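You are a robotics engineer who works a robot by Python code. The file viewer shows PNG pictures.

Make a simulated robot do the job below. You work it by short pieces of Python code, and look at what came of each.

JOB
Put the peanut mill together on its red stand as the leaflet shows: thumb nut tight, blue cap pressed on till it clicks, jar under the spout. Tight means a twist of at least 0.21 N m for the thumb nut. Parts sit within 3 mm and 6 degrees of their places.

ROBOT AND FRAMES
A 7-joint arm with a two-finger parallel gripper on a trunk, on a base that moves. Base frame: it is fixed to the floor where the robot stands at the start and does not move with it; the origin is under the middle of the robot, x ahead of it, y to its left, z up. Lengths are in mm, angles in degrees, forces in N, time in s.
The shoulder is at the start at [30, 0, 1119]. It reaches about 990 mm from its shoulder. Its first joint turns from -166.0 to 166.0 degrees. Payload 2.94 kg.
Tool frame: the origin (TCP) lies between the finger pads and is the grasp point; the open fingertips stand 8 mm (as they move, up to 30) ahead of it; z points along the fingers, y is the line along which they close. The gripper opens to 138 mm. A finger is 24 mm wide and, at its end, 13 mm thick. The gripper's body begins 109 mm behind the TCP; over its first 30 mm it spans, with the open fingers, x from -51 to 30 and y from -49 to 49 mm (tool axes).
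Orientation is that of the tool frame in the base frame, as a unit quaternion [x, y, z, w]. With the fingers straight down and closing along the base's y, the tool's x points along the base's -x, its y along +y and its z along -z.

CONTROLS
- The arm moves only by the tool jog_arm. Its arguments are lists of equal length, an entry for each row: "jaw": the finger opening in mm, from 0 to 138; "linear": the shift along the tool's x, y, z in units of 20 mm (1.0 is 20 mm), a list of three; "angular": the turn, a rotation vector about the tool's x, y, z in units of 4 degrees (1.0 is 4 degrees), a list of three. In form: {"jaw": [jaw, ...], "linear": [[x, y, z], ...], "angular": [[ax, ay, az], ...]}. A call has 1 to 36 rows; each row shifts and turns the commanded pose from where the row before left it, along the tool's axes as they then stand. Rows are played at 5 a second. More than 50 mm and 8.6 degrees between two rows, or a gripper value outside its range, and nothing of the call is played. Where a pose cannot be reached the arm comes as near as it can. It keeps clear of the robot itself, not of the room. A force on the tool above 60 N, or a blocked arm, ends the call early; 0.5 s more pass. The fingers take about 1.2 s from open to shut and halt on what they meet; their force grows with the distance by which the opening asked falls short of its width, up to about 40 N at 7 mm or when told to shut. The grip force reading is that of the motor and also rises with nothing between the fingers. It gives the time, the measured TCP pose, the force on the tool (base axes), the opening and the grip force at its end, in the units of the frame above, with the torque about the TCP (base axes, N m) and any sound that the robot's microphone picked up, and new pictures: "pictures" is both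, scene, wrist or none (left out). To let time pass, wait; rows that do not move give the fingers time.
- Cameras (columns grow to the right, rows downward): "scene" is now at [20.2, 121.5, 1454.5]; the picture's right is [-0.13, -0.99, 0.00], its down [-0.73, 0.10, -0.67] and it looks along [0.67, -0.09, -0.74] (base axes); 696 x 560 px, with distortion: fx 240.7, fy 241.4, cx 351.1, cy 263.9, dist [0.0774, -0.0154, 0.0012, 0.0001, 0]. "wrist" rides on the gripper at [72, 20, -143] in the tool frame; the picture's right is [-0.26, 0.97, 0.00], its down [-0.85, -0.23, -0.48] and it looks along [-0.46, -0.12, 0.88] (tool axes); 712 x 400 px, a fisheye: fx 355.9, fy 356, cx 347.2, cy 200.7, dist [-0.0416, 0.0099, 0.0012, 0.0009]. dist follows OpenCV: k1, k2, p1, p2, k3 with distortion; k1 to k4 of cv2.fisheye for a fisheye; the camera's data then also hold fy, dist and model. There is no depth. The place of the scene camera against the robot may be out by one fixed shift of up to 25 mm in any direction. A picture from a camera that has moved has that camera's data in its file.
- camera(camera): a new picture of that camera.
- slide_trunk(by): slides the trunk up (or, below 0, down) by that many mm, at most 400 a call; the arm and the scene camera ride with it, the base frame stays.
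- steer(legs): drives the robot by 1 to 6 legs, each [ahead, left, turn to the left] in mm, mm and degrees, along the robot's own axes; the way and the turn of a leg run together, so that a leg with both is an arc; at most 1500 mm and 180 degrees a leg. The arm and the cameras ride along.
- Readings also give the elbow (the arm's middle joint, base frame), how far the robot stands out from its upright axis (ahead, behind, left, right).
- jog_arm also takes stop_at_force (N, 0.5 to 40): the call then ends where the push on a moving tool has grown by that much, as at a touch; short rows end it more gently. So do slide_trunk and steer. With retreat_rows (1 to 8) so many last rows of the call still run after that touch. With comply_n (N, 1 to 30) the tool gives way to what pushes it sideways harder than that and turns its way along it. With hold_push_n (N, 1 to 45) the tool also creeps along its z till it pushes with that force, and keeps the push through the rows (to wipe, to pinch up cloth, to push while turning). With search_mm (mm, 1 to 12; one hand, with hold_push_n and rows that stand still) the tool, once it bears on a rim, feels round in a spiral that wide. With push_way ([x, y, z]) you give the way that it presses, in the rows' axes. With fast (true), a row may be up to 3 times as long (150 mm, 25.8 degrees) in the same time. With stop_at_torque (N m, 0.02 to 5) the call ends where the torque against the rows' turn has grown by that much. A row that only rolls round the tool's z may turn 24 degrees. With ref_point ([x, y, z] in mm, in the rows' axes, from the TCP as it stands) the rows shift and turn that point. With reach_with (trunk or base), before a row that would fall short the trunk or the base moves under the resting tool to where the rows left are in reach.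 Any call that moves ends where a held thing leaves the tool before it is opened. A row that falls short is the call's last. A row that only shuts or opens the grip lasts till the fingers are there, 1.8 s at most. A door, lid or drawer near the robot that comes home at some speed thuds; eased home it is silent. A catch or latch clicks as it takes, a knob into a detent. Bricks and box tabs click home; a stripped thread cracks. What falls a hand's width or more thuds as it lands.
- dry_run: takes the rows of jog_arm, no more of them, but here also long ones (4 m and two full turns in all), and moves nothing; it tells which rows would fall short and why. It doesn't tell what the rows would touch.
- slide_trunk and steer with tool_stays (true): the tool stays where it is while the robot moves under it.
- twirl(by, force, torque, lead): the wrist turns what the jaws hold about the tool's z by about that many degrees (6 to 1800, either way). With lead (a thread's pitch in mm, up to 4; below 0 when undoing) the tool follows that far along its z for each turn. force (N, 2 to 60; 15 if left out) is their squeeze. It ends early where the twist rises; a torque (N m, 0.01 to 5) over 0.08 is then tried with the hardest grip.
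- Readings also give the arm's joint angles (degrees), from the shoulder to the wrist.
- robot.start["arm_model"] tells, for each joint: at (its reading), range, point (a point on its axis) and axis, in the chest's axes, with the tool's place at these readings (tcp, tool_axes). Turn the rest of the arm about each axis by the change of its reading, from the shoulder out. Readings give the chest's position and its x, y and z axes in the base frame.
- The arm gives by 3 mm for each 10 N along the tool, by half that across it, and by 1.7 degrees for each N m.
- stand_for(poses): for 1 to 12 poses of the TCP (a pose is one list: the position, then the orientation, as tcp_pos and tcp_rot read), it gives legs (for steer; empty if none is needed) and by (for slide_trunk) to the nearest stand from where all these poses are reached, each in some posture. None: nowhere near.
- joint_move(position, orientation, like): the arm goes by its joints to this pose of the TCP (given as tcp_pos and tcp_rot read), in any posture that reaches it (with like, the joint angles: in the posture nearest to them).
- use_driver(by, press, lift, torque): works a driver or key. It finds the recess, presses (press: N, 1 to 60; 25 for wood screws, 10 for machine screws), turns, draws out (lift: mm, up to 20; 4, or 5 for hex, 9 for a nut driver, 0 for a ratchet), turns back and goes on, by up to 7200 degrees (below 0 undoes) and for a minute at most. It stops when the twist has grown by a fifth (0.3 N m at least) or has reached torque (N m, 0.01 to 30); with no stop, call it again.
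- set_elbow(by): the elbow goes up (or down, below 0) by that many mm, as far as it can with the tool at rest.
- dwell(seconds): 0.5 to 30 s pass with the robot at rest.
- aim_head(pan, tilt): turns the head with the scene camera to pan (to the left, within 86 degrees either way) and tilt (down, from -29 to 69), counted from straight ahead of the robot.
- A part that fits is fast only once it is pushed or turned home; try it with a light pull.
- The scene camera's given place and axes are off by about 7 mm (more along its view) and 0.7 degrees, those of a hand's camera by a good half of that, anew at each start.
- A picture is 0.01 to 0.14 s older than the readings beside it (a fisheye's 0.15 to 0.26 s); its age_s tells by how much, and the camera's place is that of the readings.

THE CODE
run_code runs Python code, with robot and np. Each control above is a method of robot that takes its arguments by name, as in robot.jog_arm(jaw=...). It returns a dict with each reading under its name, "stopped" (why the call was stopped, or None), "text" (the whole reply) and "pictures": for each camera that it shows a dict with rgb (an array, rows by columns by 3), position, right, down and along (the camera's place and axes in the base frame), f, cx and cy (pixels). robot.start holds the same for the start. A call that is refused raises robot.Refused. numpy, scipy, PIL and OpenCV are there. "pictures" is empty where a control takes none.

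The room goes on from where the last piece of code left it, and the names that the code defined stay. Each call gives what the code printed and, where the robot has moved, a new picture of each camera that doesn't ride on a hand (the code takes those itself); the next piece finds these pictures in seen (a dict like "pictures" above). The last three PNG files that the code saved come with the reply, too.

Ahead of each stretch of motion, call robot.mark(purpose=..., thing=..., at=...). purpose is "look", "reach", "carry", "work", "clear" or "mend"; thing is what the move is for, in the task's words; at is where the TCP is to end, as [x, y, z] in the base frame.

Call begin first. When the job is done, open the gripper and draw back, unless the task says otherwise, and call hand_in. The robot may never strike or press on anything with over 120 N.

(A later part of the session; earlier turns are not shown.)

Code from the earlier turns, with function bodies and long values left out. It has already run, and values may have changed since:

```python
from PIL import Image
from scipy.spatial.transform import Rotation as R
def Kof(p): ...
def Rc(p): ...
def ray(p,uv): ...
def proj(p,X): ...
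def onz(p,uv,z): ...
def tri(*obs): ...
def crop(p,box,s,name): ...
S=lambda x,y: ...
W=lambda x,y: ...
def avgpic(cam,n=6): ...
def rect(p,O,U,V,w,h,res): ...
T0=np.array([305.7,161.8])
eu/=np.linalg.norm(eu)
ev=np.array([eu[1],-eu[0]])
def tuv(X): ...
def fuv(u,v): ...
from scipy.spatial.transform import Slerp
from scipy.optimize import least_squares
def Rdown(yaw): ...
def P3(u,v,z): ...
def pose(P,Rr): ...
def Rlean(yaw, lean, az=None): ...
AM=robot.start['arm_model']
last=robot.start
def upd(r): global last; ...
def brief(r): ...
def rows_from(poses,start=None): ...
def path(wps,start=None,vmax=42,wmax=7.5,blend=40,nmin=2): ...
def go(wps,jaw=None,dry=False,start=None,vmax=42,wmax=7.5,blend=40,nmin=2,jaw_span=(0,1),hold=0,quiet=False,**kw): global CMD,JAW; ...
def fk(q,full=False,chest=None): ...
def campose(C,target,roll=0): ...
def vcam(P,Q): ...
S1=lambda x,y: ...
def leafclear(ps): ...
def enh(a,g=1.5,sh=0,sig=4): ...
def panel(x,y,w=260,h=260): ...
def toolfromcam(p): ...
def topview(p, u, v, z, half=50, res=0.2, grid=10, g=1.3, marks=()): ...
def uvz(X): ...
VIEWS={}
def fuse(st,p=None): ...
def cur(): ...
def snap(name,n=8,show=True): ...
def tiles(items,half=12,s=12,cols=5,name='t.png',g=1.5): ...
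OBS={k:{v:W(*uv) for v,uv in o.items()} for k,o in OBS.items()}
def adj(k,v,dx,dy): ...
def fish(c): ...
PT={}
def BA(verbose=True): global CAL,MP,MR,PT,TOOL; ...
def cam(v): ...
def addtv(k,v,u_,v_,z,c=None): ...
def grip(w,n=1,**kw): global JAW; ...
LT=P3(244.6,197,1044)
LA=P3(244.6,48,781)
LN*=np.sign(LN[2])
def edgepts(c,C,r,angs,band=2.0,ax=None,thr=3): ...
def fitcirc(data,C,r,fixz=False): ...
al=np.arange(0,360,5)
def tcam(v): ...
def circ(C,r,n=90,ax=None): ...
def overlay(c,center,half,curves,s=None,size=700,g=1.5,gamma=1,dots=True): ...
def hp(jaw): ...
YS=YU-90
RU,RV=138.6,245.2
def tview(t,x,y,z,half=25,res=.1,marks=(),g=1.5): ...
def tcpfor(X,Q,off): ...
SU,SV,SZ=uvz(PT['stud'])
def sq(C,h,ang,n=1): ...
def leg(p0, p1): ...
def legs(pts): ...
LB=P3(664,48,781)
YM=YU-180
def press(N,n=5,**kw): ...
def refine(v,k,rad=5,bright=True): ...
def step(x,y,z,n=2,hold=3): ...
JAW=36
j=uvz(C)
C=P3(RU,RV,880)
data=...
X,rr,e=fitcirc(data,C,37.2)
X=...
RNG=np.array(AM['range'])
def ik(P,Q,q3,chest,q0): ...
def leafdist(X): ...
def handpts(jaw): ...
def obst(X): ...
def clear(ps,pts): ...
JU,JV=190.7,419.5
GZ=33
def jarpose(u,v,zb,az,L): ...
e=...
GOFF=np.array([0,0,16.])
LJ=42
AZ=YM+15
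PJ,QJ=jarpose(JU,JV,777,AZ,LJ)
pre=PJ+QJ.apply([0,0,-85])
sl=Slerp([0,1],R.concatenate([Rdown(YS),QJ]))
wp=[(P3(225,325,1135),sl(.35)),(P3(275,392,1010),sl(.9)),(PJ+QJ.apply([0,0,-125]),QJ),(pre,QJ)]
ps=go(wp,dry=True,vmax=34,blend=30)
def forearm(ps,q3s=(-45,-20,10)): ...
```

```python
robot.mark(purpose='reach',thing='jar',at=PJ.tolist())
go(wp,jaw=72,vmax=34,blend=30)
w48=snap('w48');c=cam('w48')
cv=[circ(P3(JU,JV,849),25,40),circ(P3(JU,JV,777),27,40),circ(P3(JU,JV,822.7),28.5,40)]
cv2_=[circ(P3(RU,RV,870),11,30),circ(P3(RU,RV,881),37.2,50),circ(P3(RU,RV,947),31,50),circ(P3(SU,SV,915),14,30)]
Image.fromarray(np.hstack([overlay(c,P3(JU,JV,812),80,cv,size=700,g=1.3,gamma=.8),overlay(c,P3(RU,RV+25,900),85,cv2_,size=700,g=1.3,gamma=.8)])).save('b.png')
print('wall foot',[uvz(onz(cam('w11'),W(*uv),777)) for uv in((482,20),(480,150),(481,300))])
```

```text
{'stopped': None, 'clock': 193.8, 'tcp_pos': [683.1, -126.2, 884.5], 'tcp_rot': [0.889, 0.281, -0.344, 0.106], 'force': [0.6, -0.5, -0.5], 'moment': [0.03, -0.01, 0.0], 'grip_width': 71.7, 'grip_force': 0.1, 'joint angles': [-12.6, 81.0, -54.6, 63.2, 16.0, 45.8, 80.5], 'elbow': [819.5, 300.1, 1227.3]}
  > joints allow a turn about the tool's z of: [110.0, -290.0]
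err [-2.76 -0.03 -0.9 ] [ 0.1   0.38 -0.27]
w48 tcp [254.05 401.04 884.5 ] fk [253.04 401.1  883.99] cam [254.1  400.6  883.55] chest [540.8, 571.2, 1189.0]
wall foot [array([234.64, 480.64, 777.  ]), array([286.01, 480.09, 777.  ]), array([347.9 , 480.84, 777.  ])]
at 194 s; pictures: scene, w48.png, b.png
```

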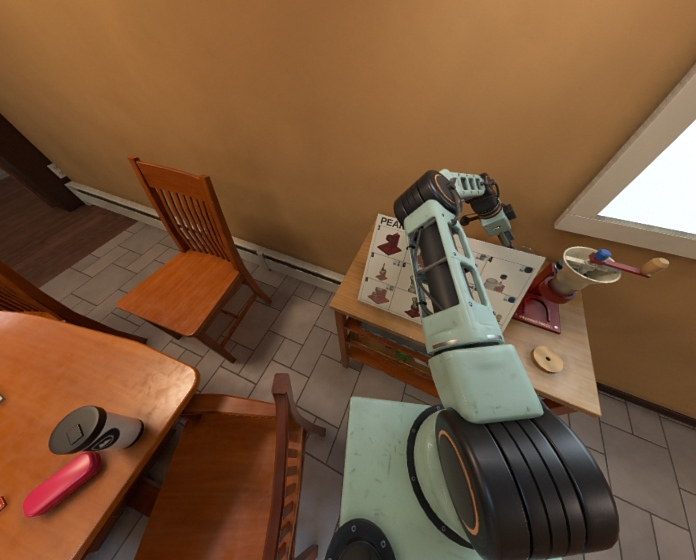

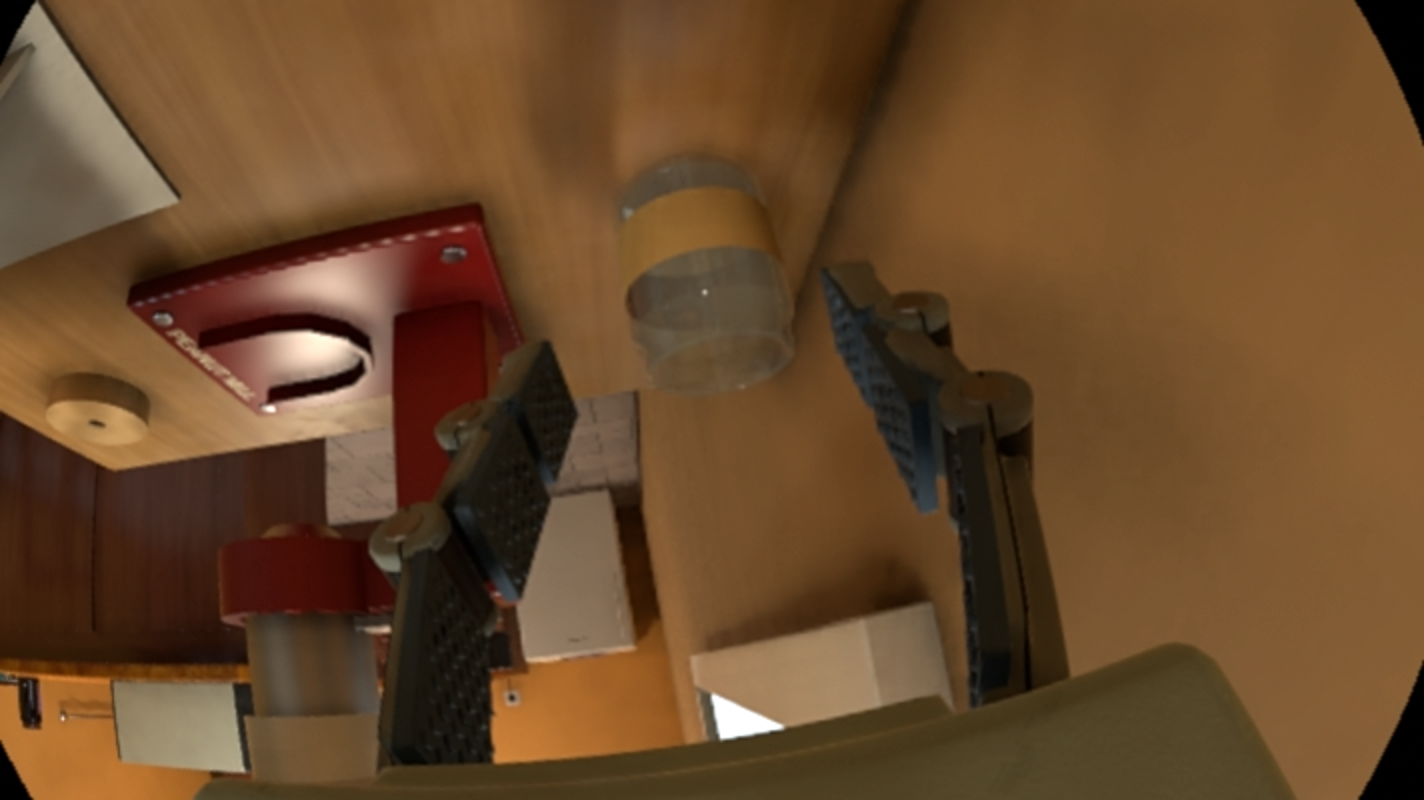

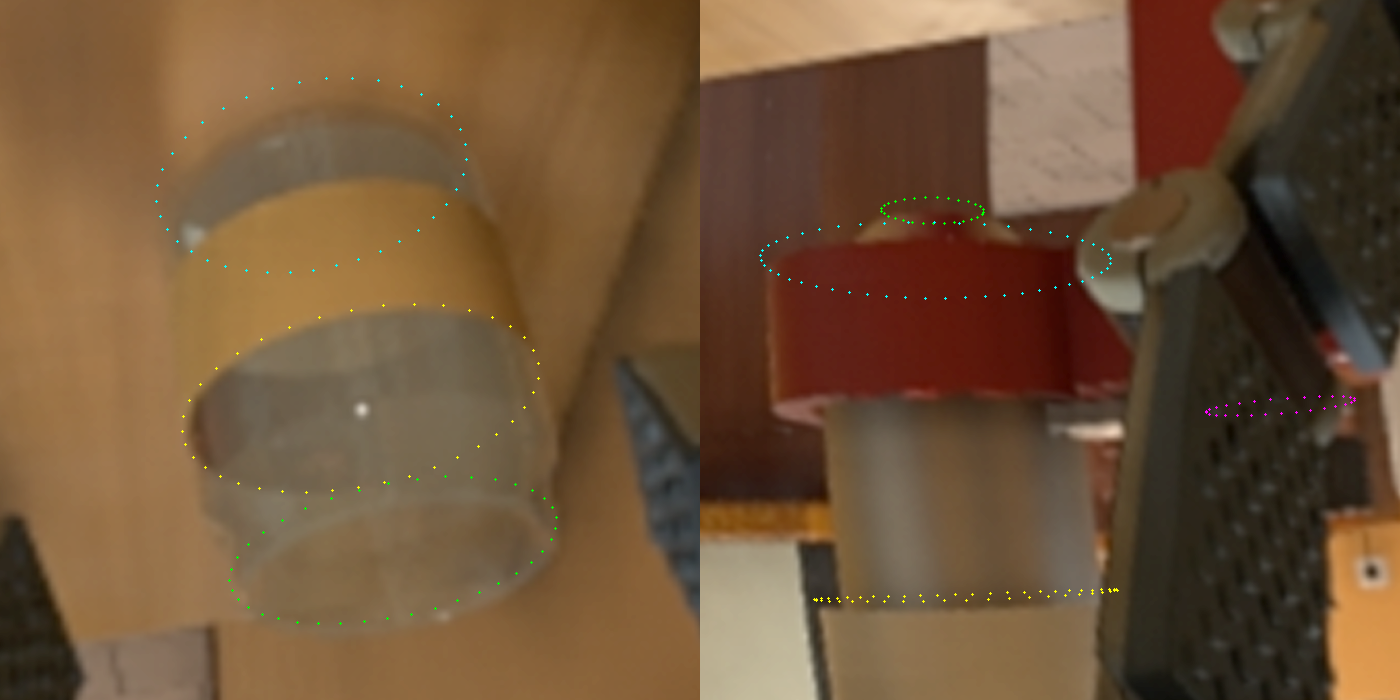

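```python
for k,uv in dict(scr2=(163,319),scr4=(454,255),scr1=(270,409),leafplate=(180,201),holder=(96,423)).items(): OBS[k]['w48']=W(*uv)
w48['sig']=1.5;BA(False);c=cam('w48');print(uvz(c['P']),uvz(cur()[0]),np.degrees((c['Q']*cur()[1].inv()).as_rotvec()),[ (proj(c,PT[k])-OBS[k]['w48']).round(1) for k in('scr2','scr4','scr1','leafplate','holder')])
Image.fromarray(np.hstack([overlay(c,P3(JU,JV,812),80,cv,size=700,g=1.3,gamma=.8),overlay(c,P3(RU,RV+25,900),85,cv2_,size=700,g=1.3,gamma=.8)])).save('b.png')
corrJ=cur()[0]-c['P']
r=upd(robot.set_elbow(by=75));brief(r)
def nowclear():
    pts=fk(last['joint angles'],True)[2];print('forearm axis to leaflet',leafdist(pts[4]+np.linspace(-.4,1,40)[:,None]*(pts[5]-pts[4])).min())
nowclear();forearm([(PJ,QJ)],(-60,-50,-30))
```

```text
mount [-0.56 -1.24  0.37  0.31  0.23  0.38  0.12 -0.36  0.62] sd [0.26 0.2  0.43 0.05 0.04 0.04 0.51 0.14 0.19]
[254.36 400.04 883.56] [253.38 401.08 884.16] [-0.02 -0.05 -0.08] [array([-0. ,  0.1]), array([0.2, 0.1]), array([-0.5, -0.2]), array([0.2, 0.1]), array([ 0.1, -0.1])]
{'stopped': None, 'clock': 195.2, 'tcp_pos': [680.8, -126.8, 884.5], 'tcp_rot': [0.889, 0.282, -0.344, 0.108], 'force': [-0.1, 0.3, 0.5], 'moment': [-0.01, 0.0, -0.01], 'grip_width': 71.7, 'grip_force': 0.0, 'joint angles': [4.7, 69.1, -15.5, 63.3, -37.4, 49.7, 108.5], 'elbow': [746.6, 253.9, 1289.0]}
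forearm axis to leaflet 131.95430048070264
-60 [59] [ -6.  92. -60.  54.  27.  45.  76.]
-50 [72] [ -3.  88. -50.  54.  12.  43.  83.]
-30 [89] [  4.  81. -30.  54. -18.  43.  98.]
at 195 s; pictures: scene, b.png
```

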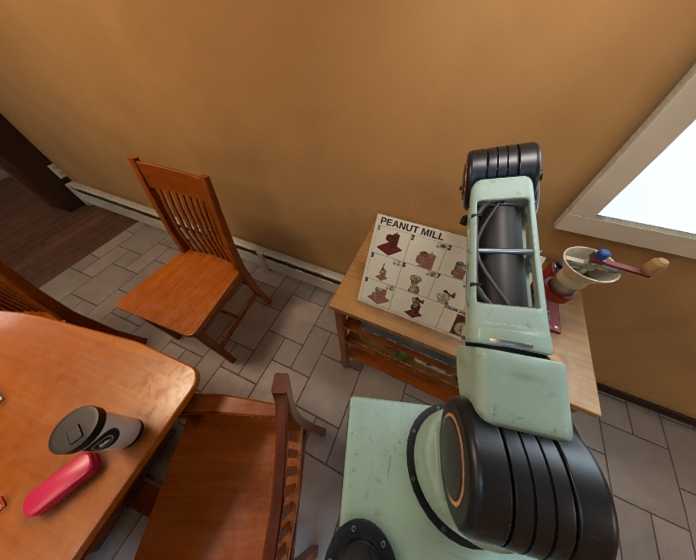

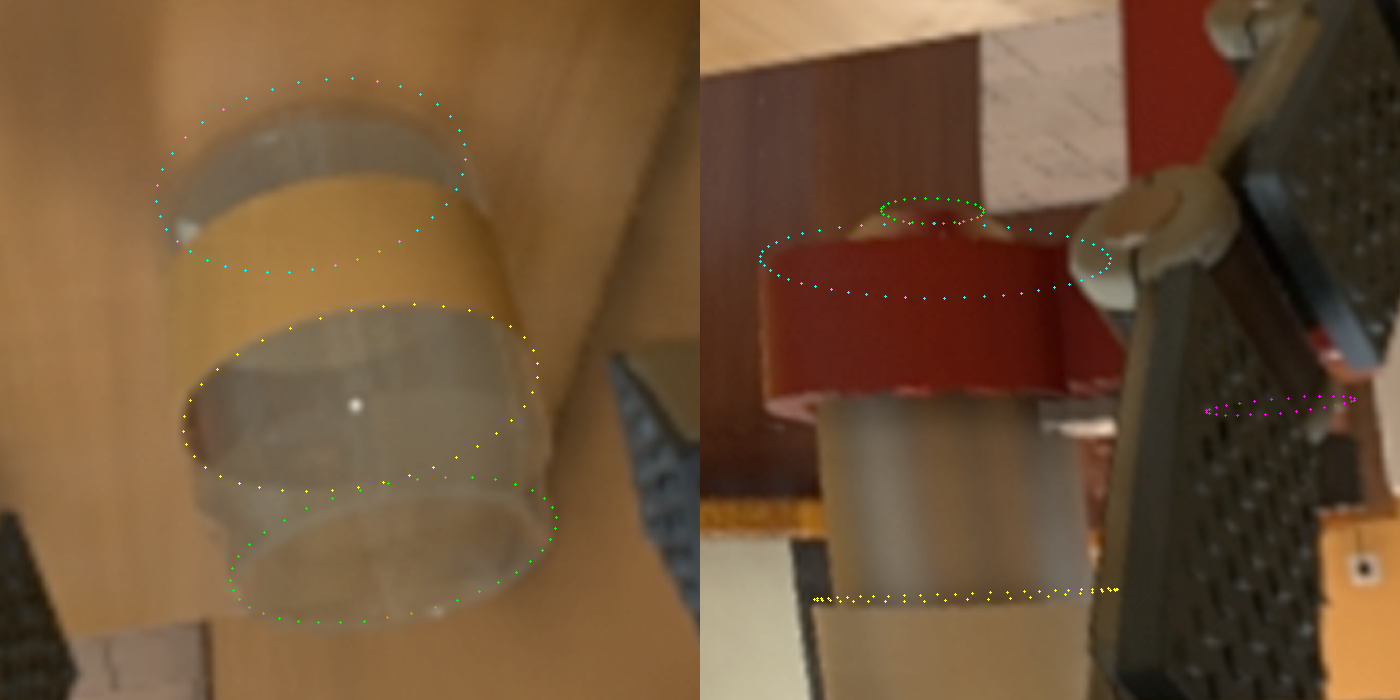

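```python
go([(PJ+corrJ*[.7,.7,0]+[0,0,1],QJ)],jaw=69,vmax=26);nowclear()
grip(50);nowclear()
w49=snap('w49');PGJ=cur()
for k in('scr2','scr4'): print(k,proj(cam('w49'),PT[k])*2)
```

```text
{'stopped': None, 'clock': 196.6, 'tcp_pos': [641.6, -160.5, 822.1], 'tcp_rot': [0.89, 0.284, -0.339, 0.108], 'force': [0.3, 0.6, 0.2], 'moment': [0.01, 0.01, 0.0], 'grip_width': 68.6, 'grip_force': 0.0, 'joint angles': [10.5, 79.0, -15.6, 53.1, -36.5, 46.7, 105.4], 'elbow': [720.0, 223.8, 1226.4]}
  > joints allow a turn about the tool's z of: [100.0, -290.0]
err [ 2.6  -0.28 -1.07] [ 0.22 -0.24  0.14]
forearm axis to leaflet 96.16904977692411
{'stopped': None, 'clock': 197.8, 'tcp_pos': [641.2, -160.5, 823.6], 'tcp_rot': [0.89, 0.284, -0.339, 0.108], 'force': [-0.1, 0.1, 1.9], 'moment': [0.01, -0.01, 0.0], 'grip_width': 55.5, 'grip_force': 24.2, 'joint angles': [10.5, 78.9, -15.6, 53.2, -36.5, 46.6, 105.4], 'elbow': [720.6, 224.4, 1226.5]}
  > mean force: [0.05, 0.07, 0.65]
  > joints allow a turn about the tool's z of: [100.0, -290.0]
forearm axis to leaflet 96.56819768121942
w49 tcp [202.86 418.67 823.6 ] fk [202.49 418.69 822.39] cam [203.2  417.88 823.33] chest [540.7, 571.4, 1188.5]
scr2 [ 27.13 418.73]
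scr4 [349.14 350.78]
at 198 s; pictures: scene, w49.png
```

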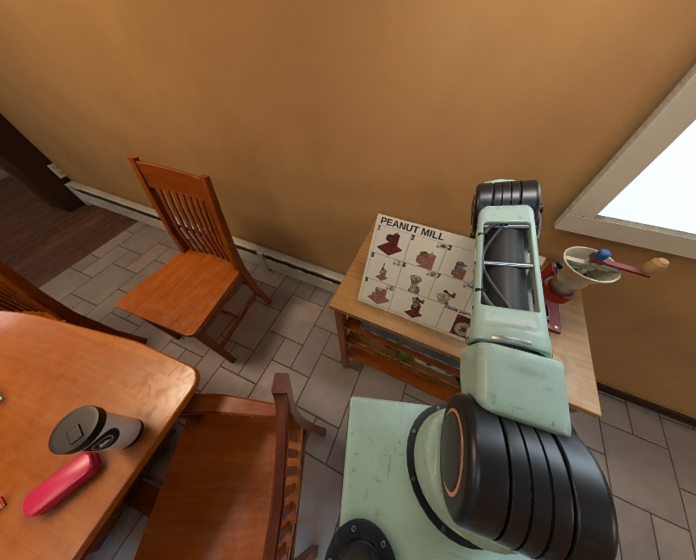

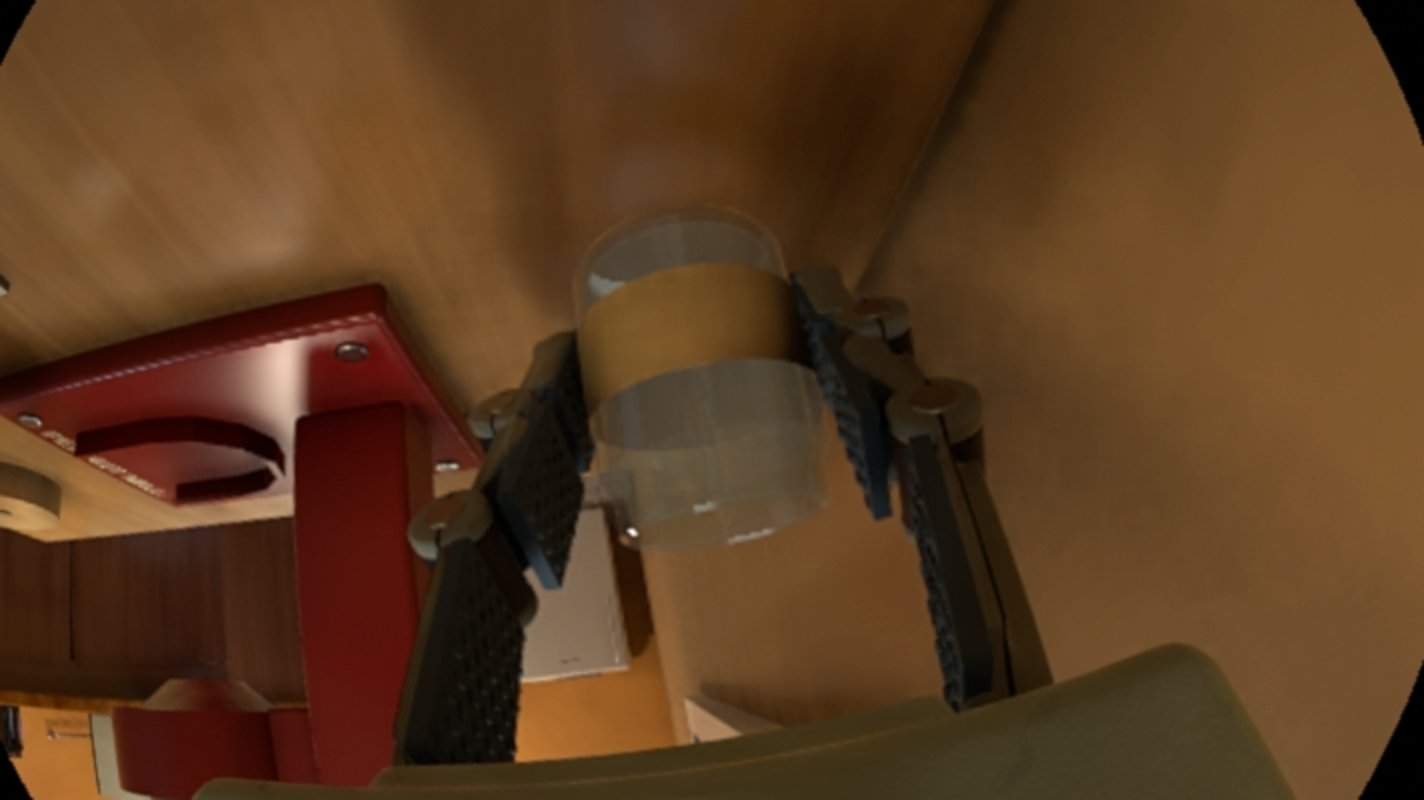

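```python
for k,uv in dict(scr2=(30,421),scr4=(351,352),scr3=(447,467)).items(): OBS[k]['w49']=W(*uv)
w49['sig']=1.2;BA(False);c=cam('w49');print(uvz(c['P']),uvz(cur()[0]))
C=P3(JU,JV,822.7);e=edgepts(c,C,28.4,np.arange(-85,55,3),band=2.5,thr=1);X,rr,ee=fitcirc([(c,e)],C,28.4,True);print(tuv(X),rr,ee)
c8=cam('w48');e8=edgepts(c8,C,28.4,np.arange(-85,55,3),band=2.5,thr=1);X2,rr,ee=fitcirc([(c,e),(c8,e8)],C,28.4);print(uvz(X2),rr,ee)
JB=c['Q'].inv().apply(np.r_[X[:2],779]-c['P']);JUP=c['Q'].inv().apply([0,0,1]);print(JB,JUP)
QG=c['Q']
def jp(u,v,zb,az):
    Q=R.from_euler('z',az-AZ,degrees=True)*QG;return tcpfor(P3(u,v,zb),Q,JB),Q
wp=[jp(200,412,830,AZ),jp(255,350,1060,AZ+3),jp(235,270,1105,AZ+12),jp(175,150,1105,AZ+35),jp(140,128,990,YS-8),jp(RU,140,850,YS),jp(RU,168,803,YS)]
JPTS=np.vstack([c['Q'].inv().apply(circ(np.r_[X[:2],z],28.5,16)-c['P']) for z in(779,800,825,851)])
ps=go(wp,dry=True,vmax=36,blend=30);print(clear(ps[2:],handpts(56)));print(clear(ps[2:],JPTS));forearm(ps,(-60,-20,30))
```

```text
mount [-0.54 -1.22  0.29  0.31  0.23  0.38  0.12 -0.36  0.64] sd [0.25 0.2  0.42 0.04 0.04 0.04 0.51 0.14 0.19]
[203.57 418.42 823.06] [202.61 418.68 822.79]
[189.86 422.07] 28.975698333027566 0.19038201759254747
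[191.83 418.85 822.88] 28.072179904010692 0.38221052019771484
[18.69 -0.12 42.35] [-0.66  0.   -0.75]
27 rows: every row is in reach
{'leaf': 55, 'wall': 30, 'frame': 60, 'table': 39, 'base': 32, 'rail': 41, 'post': 43, 'ring': 50, 'barrel': 64, 'hopper': 45, 'crank': 76, 'holder': 46}
{'leaf': 60, 'wall': 47, 'frame': 44, 'table': 26, 'base': 13, 'rail': 10, 'post': 58, 'ring': 12, 'barrel': 33, 'hopper': 29, 'crank': 54, 'holder': 24}
-60 [68, 85, 110, 135, 160, 186, 211, 237, 263, 278, 289, 301, 312, 324, 341, 356, 355, 345, 339, 333, 322, 305, 288, 271, 248, 231, 224] [ -61.  -84. -117.  129. -138.   33.   53.]
-20 [101, 116, 136, 155, 174, 193, 214, 238, 263, 278, 289, 301, 312, 324, 341, 356, 355, 345, 338, 333, 322, 305, 288, 271, 248, 231, 224] [ 42.  52. -20. 129. -49. -52.  17.]
30 [97, 113, 134, 154, 173, 193, 214, 238, 263, 278, 289, 301, 312, 324, 341, 356, 355, 345, 338, 333, 322, 305, 288, 271, 248, 231, 224] [ 90.  55.  30. 129. -25. -26. -34.]
at 198 s; pictures: scene
```

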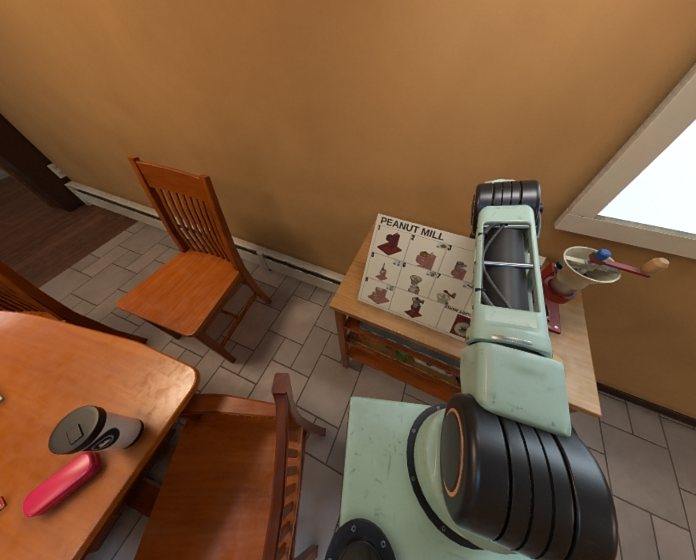

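```python
ps2=path(wp+[jp(RU,RV,792,YS)],vmax=36,blend=30);L_,A_=rows_from(ps2);rr_=robot.dry_run(jaw=[JAW]*len(L_),linear=L_,angular=A_);print(rr_['text'])
if 'every row' in rr_['text']:
    robot.mark(purpose='carry',thing='jar',at=jp(RU,RV,789,YS)[0].tolist())
    go(wp,vmax=36,blend=30)
    w50=snap('w50');c=cam('w50');print({k:proj(c,PT[k])*2 for k in('scr1','scr2','scr3','scr4','leafplate','holder')})
    def jarcv(): 
        e1=np.array([0,1.,0]);e2=np.cross(JUP,e1);return [circ(JB+JUP*h,r_,40,(e1,e2)) for h,r_ in((71.5,25),(0,25),(43.8,28.4))]
    Image.fromarray(np.hstack([overlay(tcam(v),JB+JUP*36,105,jarcv(),size=700,g=1.3,gamma=.8) for v in('w49','w50')])).save('b.png')
```

```text
every row is in reach
{'stopped': None, 'clock': 205.2, 'tcp_pos': [491.2, 65.9, 846.3], 'tcp_rot': [0.535, 0.766, -0.205, 0.292], 'force': [-0.2, 0.2, -1.3], 'moment': [0.02, -0.01, -0.01], 'grip_width': 55.5, 'grip_force': 23.2, 'joint angles': [122.1, 90.1, 64.7, 129.3, -138.5, 37.0, 48.1], 'elbow': [204.9, 478.4, 1176.4]}
  > joints allow a turn about the tool's z of: [150.0, -260.0]
err [ 1.18  0.53 -1.27] [-0.15  0.16 -0.3 ]
w50 tcp [140.71 154.3  846.3 ] fk [139.51 153.44 845.54] cam [139.51 152.63 846.54] chest [541.1, 571.3, 1188.6]
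{'scr1': array([533.12, 323.95]), 'scr2': array([846.8 , 241.49]), 'scr3': array([639.77, 437.27]), 'scr4': array([846.03, 386.75]), 'leafplate': array([970.88, 247.15]), 'holder': array([441.2 ,  58.86])}
at 205 s; pictures: scene, w50.png, b.png
```

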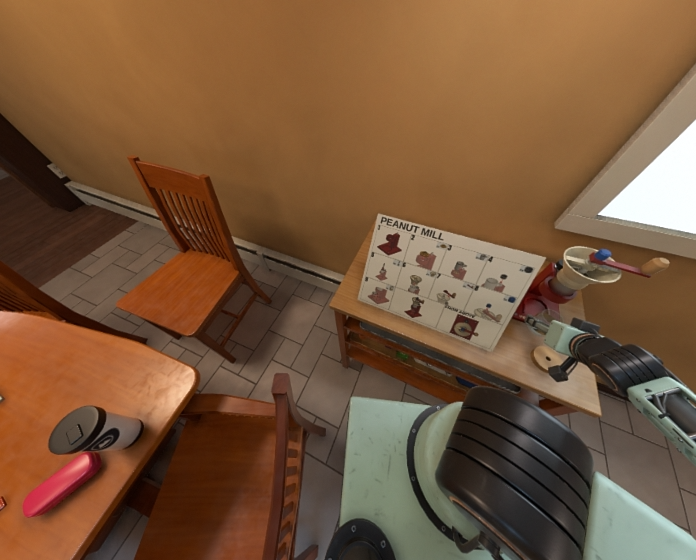

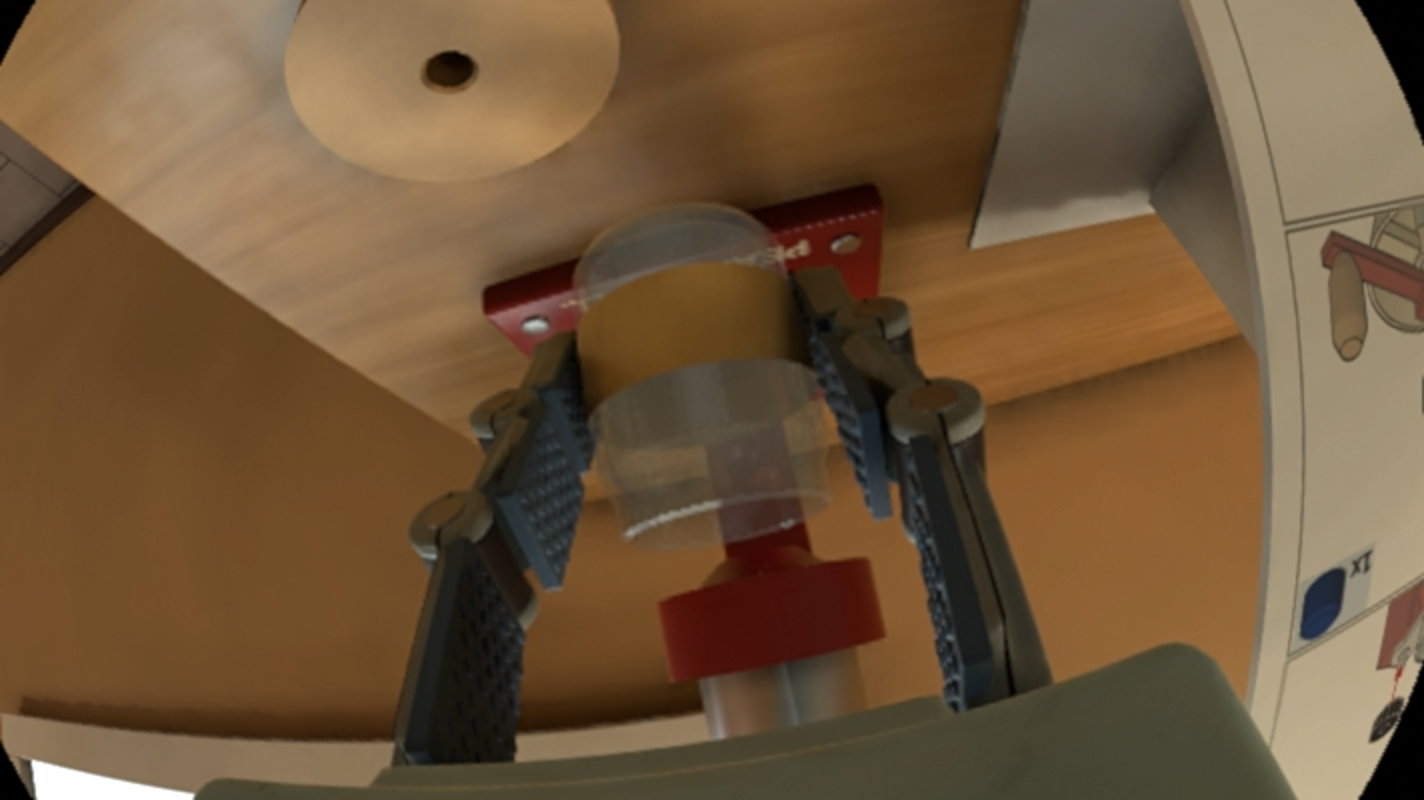

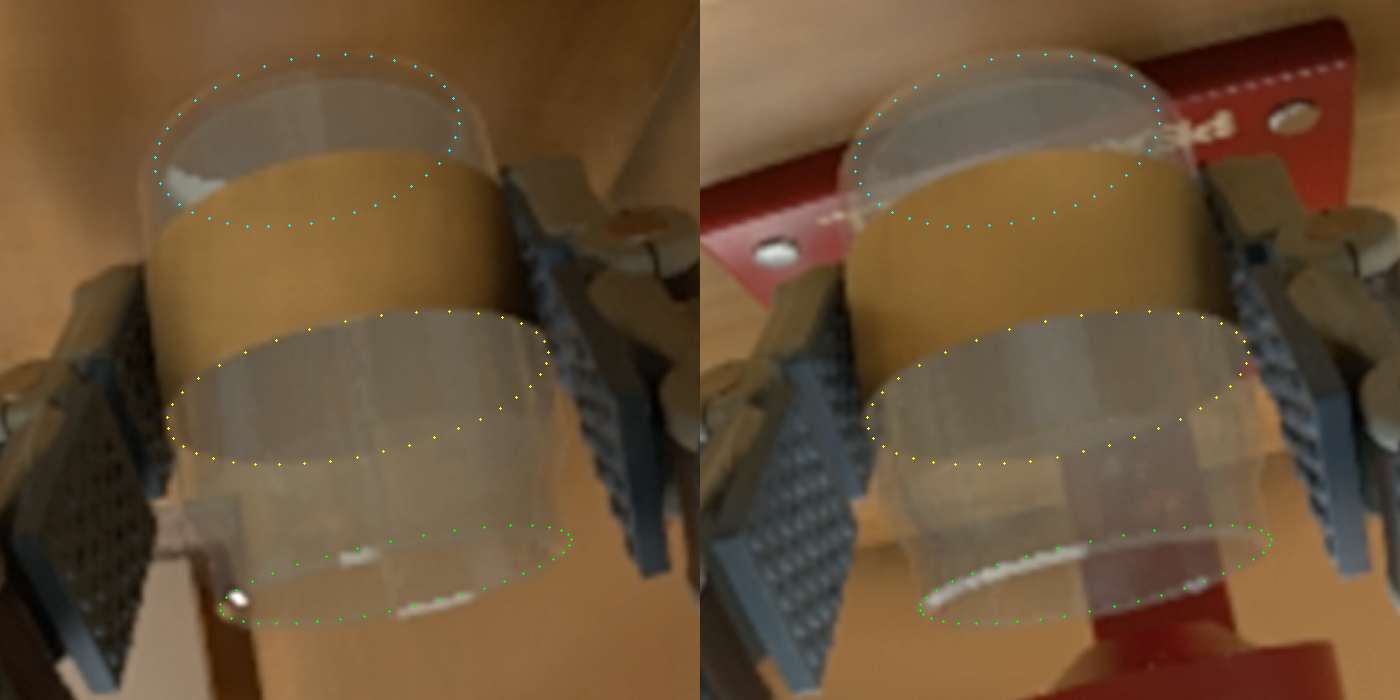

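```python
for k,uv in dict(scr1=(535,325),scr2=(846,243),leafplate=(971,249)).items(): OBS[k]['w50']=W(*uv)
w50['sig']=1.2;BA(False);c=cam('w50');print(uvz(c['P']),uvz(cur()[0]),'jar bottom',uvz(c['P']+c['Q'].apply(JB)),c['Q'].apply(JUP)*57.3)
corr=cur()[0]-c['P']
def jpc(u,v,zb): P,Q=jp(u,v,zb,YS);return P+corr*.7,Q
r=go([jpc(RU,190,793.5),jpc(RU,RV,793)],vmax=7,blend=8,stop_at_force=4)
w51=snap('w51');c=cam('w51');print('jar bottom',uvz(c['P']+c['Q'].apply(JB)));print({k:proj(c,PT[k])*2 for k in('scr1','scr2','scr3','scr4','leafplate')})
```

```text
mount [-0.51 -1.22  0.23  0.3   0.23  0.38  0.1  -0.36  0.66] sd [0.25 0.2  0.41 0.04 0.04 0.04 0.51 0.14 0.19]
[139.96 152.35 846.38] [139.91 153.73 845.79] jar bottom [139.71 166.62 802.35] [ 0.15  0.17 57.3 ]
{'stopped': None, 'clock': 209.2, 'tcp_pos': [516.8, -6.9, 838.3], 'tcp_rot': [0.532, 0.768, -0.203, 0.293], 'force': [0.3, 0.2, -0.2], 'moment': [0.01, 0.02, -0.02], 'grip_width': 55.5, 'grip_force': 23.3, 'joint angles': [110.0, 92.4, 67.3, 117.5, -134.2, 37.1, 47.2], 'elbow': [224.8, 403.4, 1161.6]}
  > joints allow a turn about the tool's z of: [150.0, -270.0]
err [0.28 0.57 1.03] [-0.1   0.06  0.18]
w51 tcp [139.47 231.46 838.3 ] fk [138.84 231.59 837.36] cam [137.86 231.17 837.9 ] chest [541.1, 571.3, 1189.1]
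jar bottom [138.7  245.7  793.69]
{'scr1': array([413.38, 216.52]), 'scr2': array([856.42,  88.85]), 'scr3': array([590.  , 402.38]), 'scr4': array([852.15, 337.1 ]), 'leafplate': array([1018.06,  135.02])}
at 209 s; pictures: scene, w51.png
```

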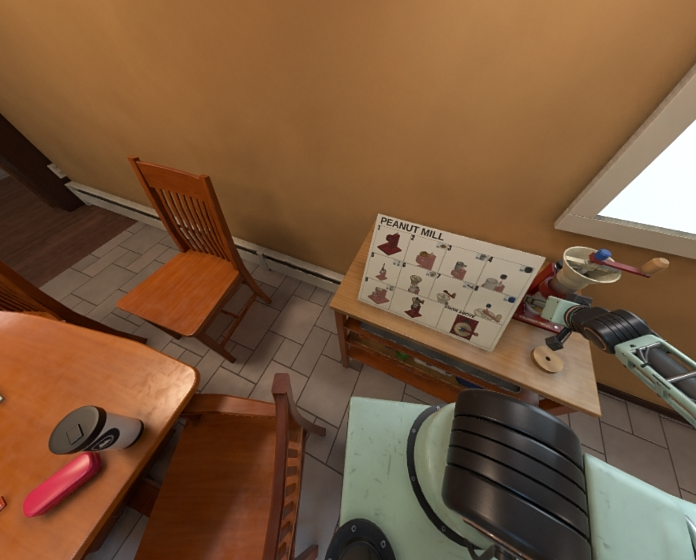

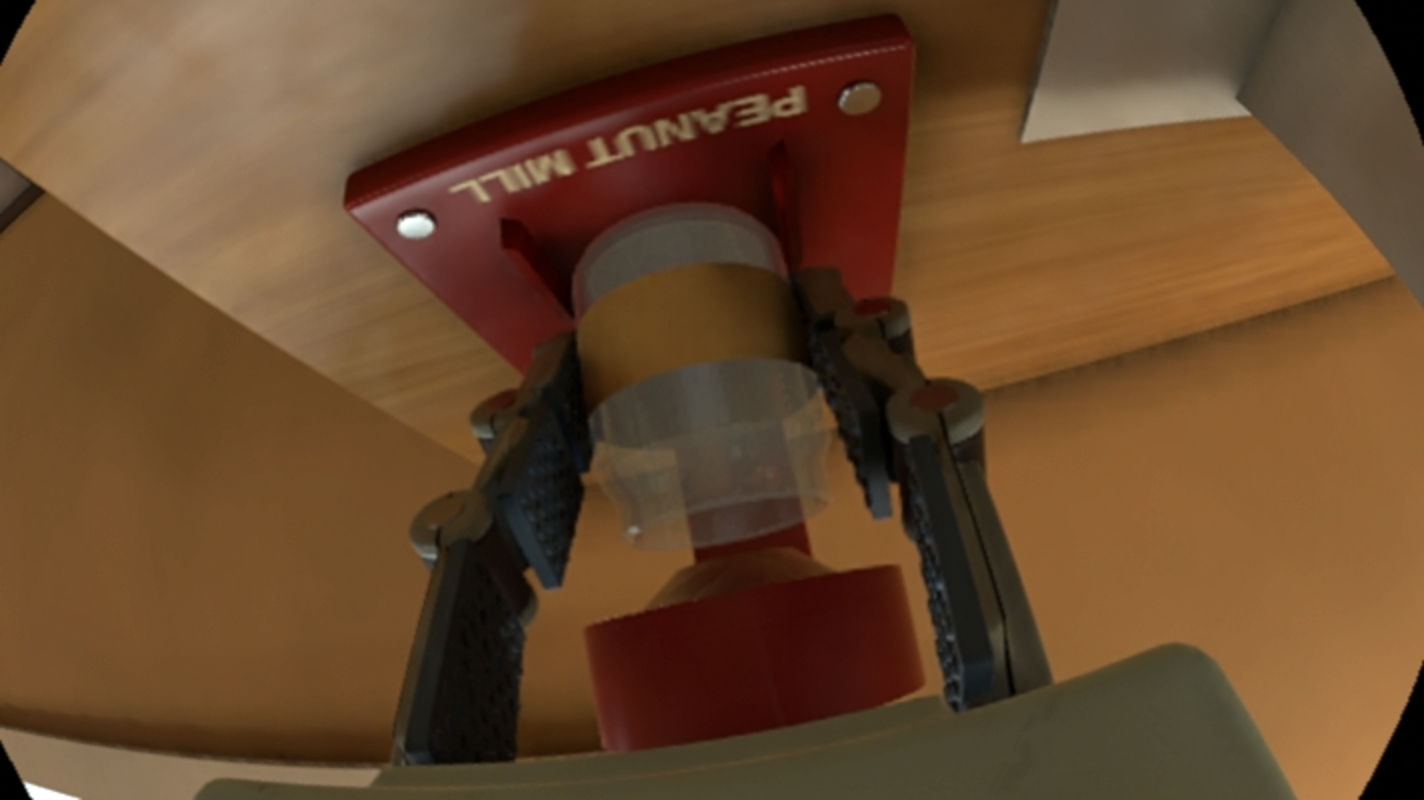

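```python
for k,uv in dict(scr1=(416,226),scr2=(859,99),leafplate=(1021,143)).items(): OBS[k]['w51']=W(*uv)
w51['sig']=1.2;BA(False);c=cam('w51');jb=uvz(c['P']+c['Q'].apply(JB));print(uvz(c['P']),uvz(cur()[0]),'jar bottom',jb,[ (proj(c,PT[k])-OBS[k]['w51']).round(1) for k in('scr1','scr2','leafplate')])
dv=float(np.clip(RV+.2-(jb[1]-1.1),-1,4));du=float(np.clip(RU-jb[0],-1,1));print(du,dv)
P,Q=cur();d=np.r_[du*eu+dv*ev,0]
r=go([(P+d+[0,0,-1.5],Q),(P+d+[0,0,-9],Q)],vmax=2,blend=1,stop_at_force=4)
w52=snap('w52')
for k in('scr1','scr2'): OBS[k]['w52']=refine('w52',k,12)
w52['sig']=1.2;BA(False);c=cam('w52');print('jar bottom',uvz(c['P']+c['Q'].apply(JB)),uvz(cur()[0]))
tiles([(VIEWS[v],OBS[k][v],k) for v in('w51','w52') for k in('scr1','scr2')],cols=4,half=18,s=8,name='t.png',g=1.2)
```

```text
mount [-0.45 -1.21  0.12  0.29  0.23  0.38  0.07 -0.35  0.7 ] sd [0.25 0.2  0.4  0.04 0.04 0.04 0.51 0.14 0.19]
[138.84 230.33 836.04] [139.05 231.54 837.68] jar bottom [138.77 244.58 792.  ] [array([-0., -0.]), array([ 0.1, -0.1]), array([-0.3,  0. ])]
-0.17480493931347496 1.9226536281946096
{'stopped': "stopped in row 5: the force on the tool changed by as much as was asked; the commanded pose now lies on the row's line, as far along as the tool got", 'clock': 210.7, 'tcp_pos': [516.7, -10.0, 835.3], 'tcp_rot': [0.532, 0.767, -0.203, 0.295], 'force': [-0.1, -0.1, 0.3], 'moment': [-0.02, 0.02, 0.04], 'grip_width': 55.5, 'grip_force': 23.5, 'joint angles': [109.8, 92.8, 67.1, 117.1, -134.5, 36.8, 47.2], 'elbow': [227.0, 405.1, 1159.6]}
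  > joints allow a turn about the tool's z of: [150.0, -270.0]
  > stopped in row 5: the force on the tool changed by as much as was asked; the commanded pose now lies on the row's line, as far along as the tool got
err [0.34 0.12 6.24] [-0.1  -0.2   0.05]
w52 tcp [138.3  234.33 835.3 ] fk [139.7  233.05 834.73] cam [138.31 233.7  834.5 ] chest [541.1, 571.5, 1189.1]
mount [-0.42 -1.22  0.07  0.29  0.23  0.38  0.06 -0.35  0.71] sd [0.24 0.2  0.4  0.04 0.04 0.04 0.51 0.14 0.19]
jar bottom [138.58 247.21 790.47] [139.23 233.48 834.92]
at 211 s; pictures: scene, w52.png, t.png
```

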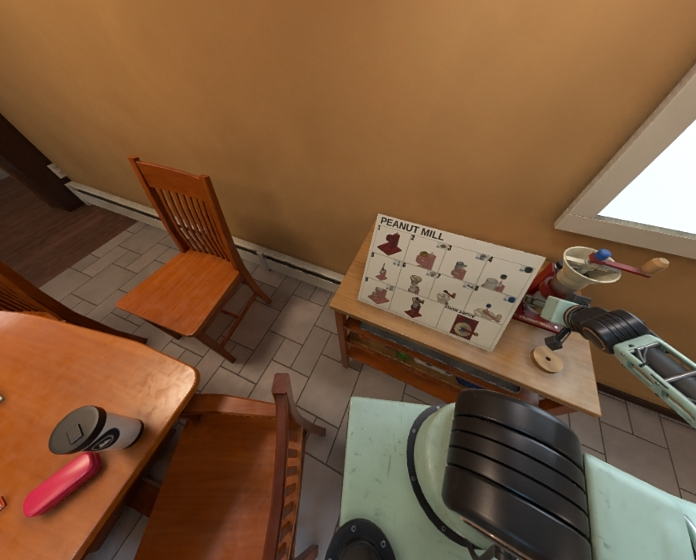

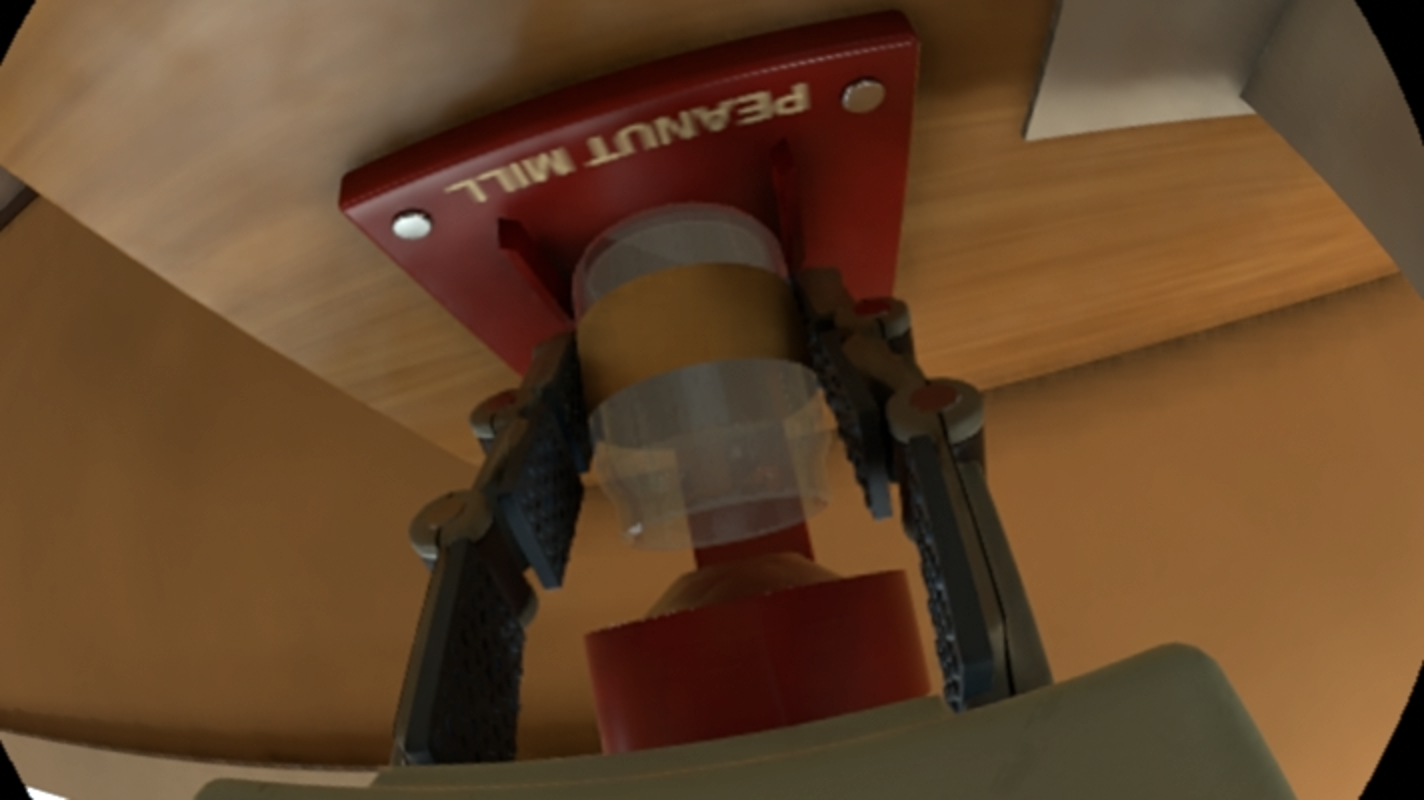

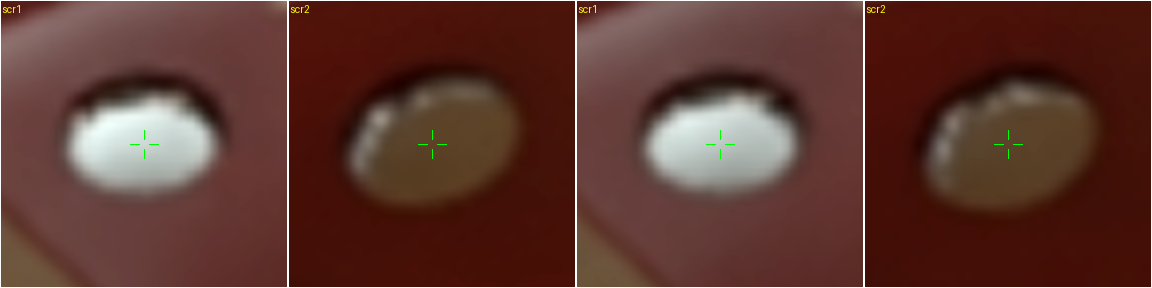

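```python
P,Q=cur();end=P+Q.apply([0,0,-125])
robot.mark(purpose='clear',thing='jar',at=end.tolist())
ps=go([(end,Q)],dry=True,vmax=28);print(clear(ps,handpts(72)))
grip(72)
w53=snap('w53',show=False)
go([(end,Q)],vmax=28)
w54=snap('w54')
for v,rad in(('w53',12),('w54',6)):
    for k in('scr1','scr2'): OBS[k][v]=refine(v,k,rad)
    VIEWS[v]['sig']=1.2
BA(False)
C=P3(RU,RV+1,822.7+11.3);data=[]
for v in('w53','w54'):
    c=cam(v);e=edgepts(c,C,28.4,np.arange(210,345,3),band=2.5,thr=1);data.append((c,e));X,rr,ee=fitcirc([(c,e)],C,28.4,True);print(v,tuv(X),rr,ee,uvz(c['P']))
X,rr,ee=fitcirc(data,C,28.4);print(uvz(X),rr,ee)
cv=[circ(P3(RU,RV,861.5),25,40),circ(P3(RU,RV,790.3),25.5,40),circ(P3(RU,RV,834),28.4,40),circ(P3(RU,RV,882.5),37.2,50)]
Image.fromarray(np.hstack([overlay(cam(v),P3(RU,RV,835),h,cv,size=700,g=1.3,gamma=.8) for v,h in(('w53',130),('w54',90))])).save('b.png')
```

```text
7 rows: every row is in reach
{'leaf': 47, 'wall': 226, 'frame': 229, 'table': 32, 'base': 19, 'rail': 11, 'post': 28, 'ring': 10, 'barrel': 19, 'hopper': 25, 'crank': 74, 'holder': 67}
{'stopped': None, 'clock': 211.5, 'tcp_pos': [516.7, -10.1, 835.3], 'tcp_rot': [0.532, 0.767, -0.203, 0.295], 'force': [-0.5, -0.2, 0.5], 'moment': [0.0, -0.02, -0.01], 'grip_width': 71.9, 'grip_force': 0.0, 'joint angles': [109.8, 92.8, 67.1, 117.1, -134.5, 36.8, 47.2], 'elbow': [227.0, 405.1, 1159.6]}
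  > mean force: [-0.3, 0.3, 0.0]
  > joints allow a turn about the tool's z of: [150.0, -270.0]
w53 tcp [138.26 234.42 835.3 ] fk [139.68 233.11 834.68] cam [138.38 233.81 834.47] chest [541.1, 571.4, 1189.1]
{'stopped': None, 'clock': 213.4, 'tcp_pos': [487.1, 68.1, 928.5], 'tcp_rot': [0.534, 0.766, -0.2, 0.295], 'force': [-0.3, -0.3, 0.4], 'moment': [0.01, 0.0, -0.01], 'grip_width': 71.9, 'grip_force': 0.1, 'joint angles': [124.1, 78.0, 73.3, 133.4, -122.6, 34.6, 45.5], 'elbow': [210.2, 488.8, 1253.3]}
  > joints allow a turn about the tool's z of: [150.0, -270.0]
err [-0.66 -0.27  0.35] [ 0.26 -0.2  -0.14]
w54 tcp [137.63 150.81 928.5 ] fk [137.86 149.65 928.22] cam [137.5  148.71 928.76] chest [541.1, 571.4, 1189.1]
mount [-0.39 -1.22  0.    0.28  0.24  0.38  0.04 -0.35  0.73] sd [0.24 0.2  0.38 0.04 0.04 0.04 0.51 0.15 0.18]
w53 [138.14 248.92] 30.957135753133088 0.1962383222942261 [138.75 232.99 834.32]
w54 [138.35 246.76] 28.494835275348784 0.1804672334090096 [136.73 149.89 927.36]
[138.27 249.08 833.31] 29.70540865430366 0.2510098973518957
at 213 s; pictures: scene, w54.png, b.png
```

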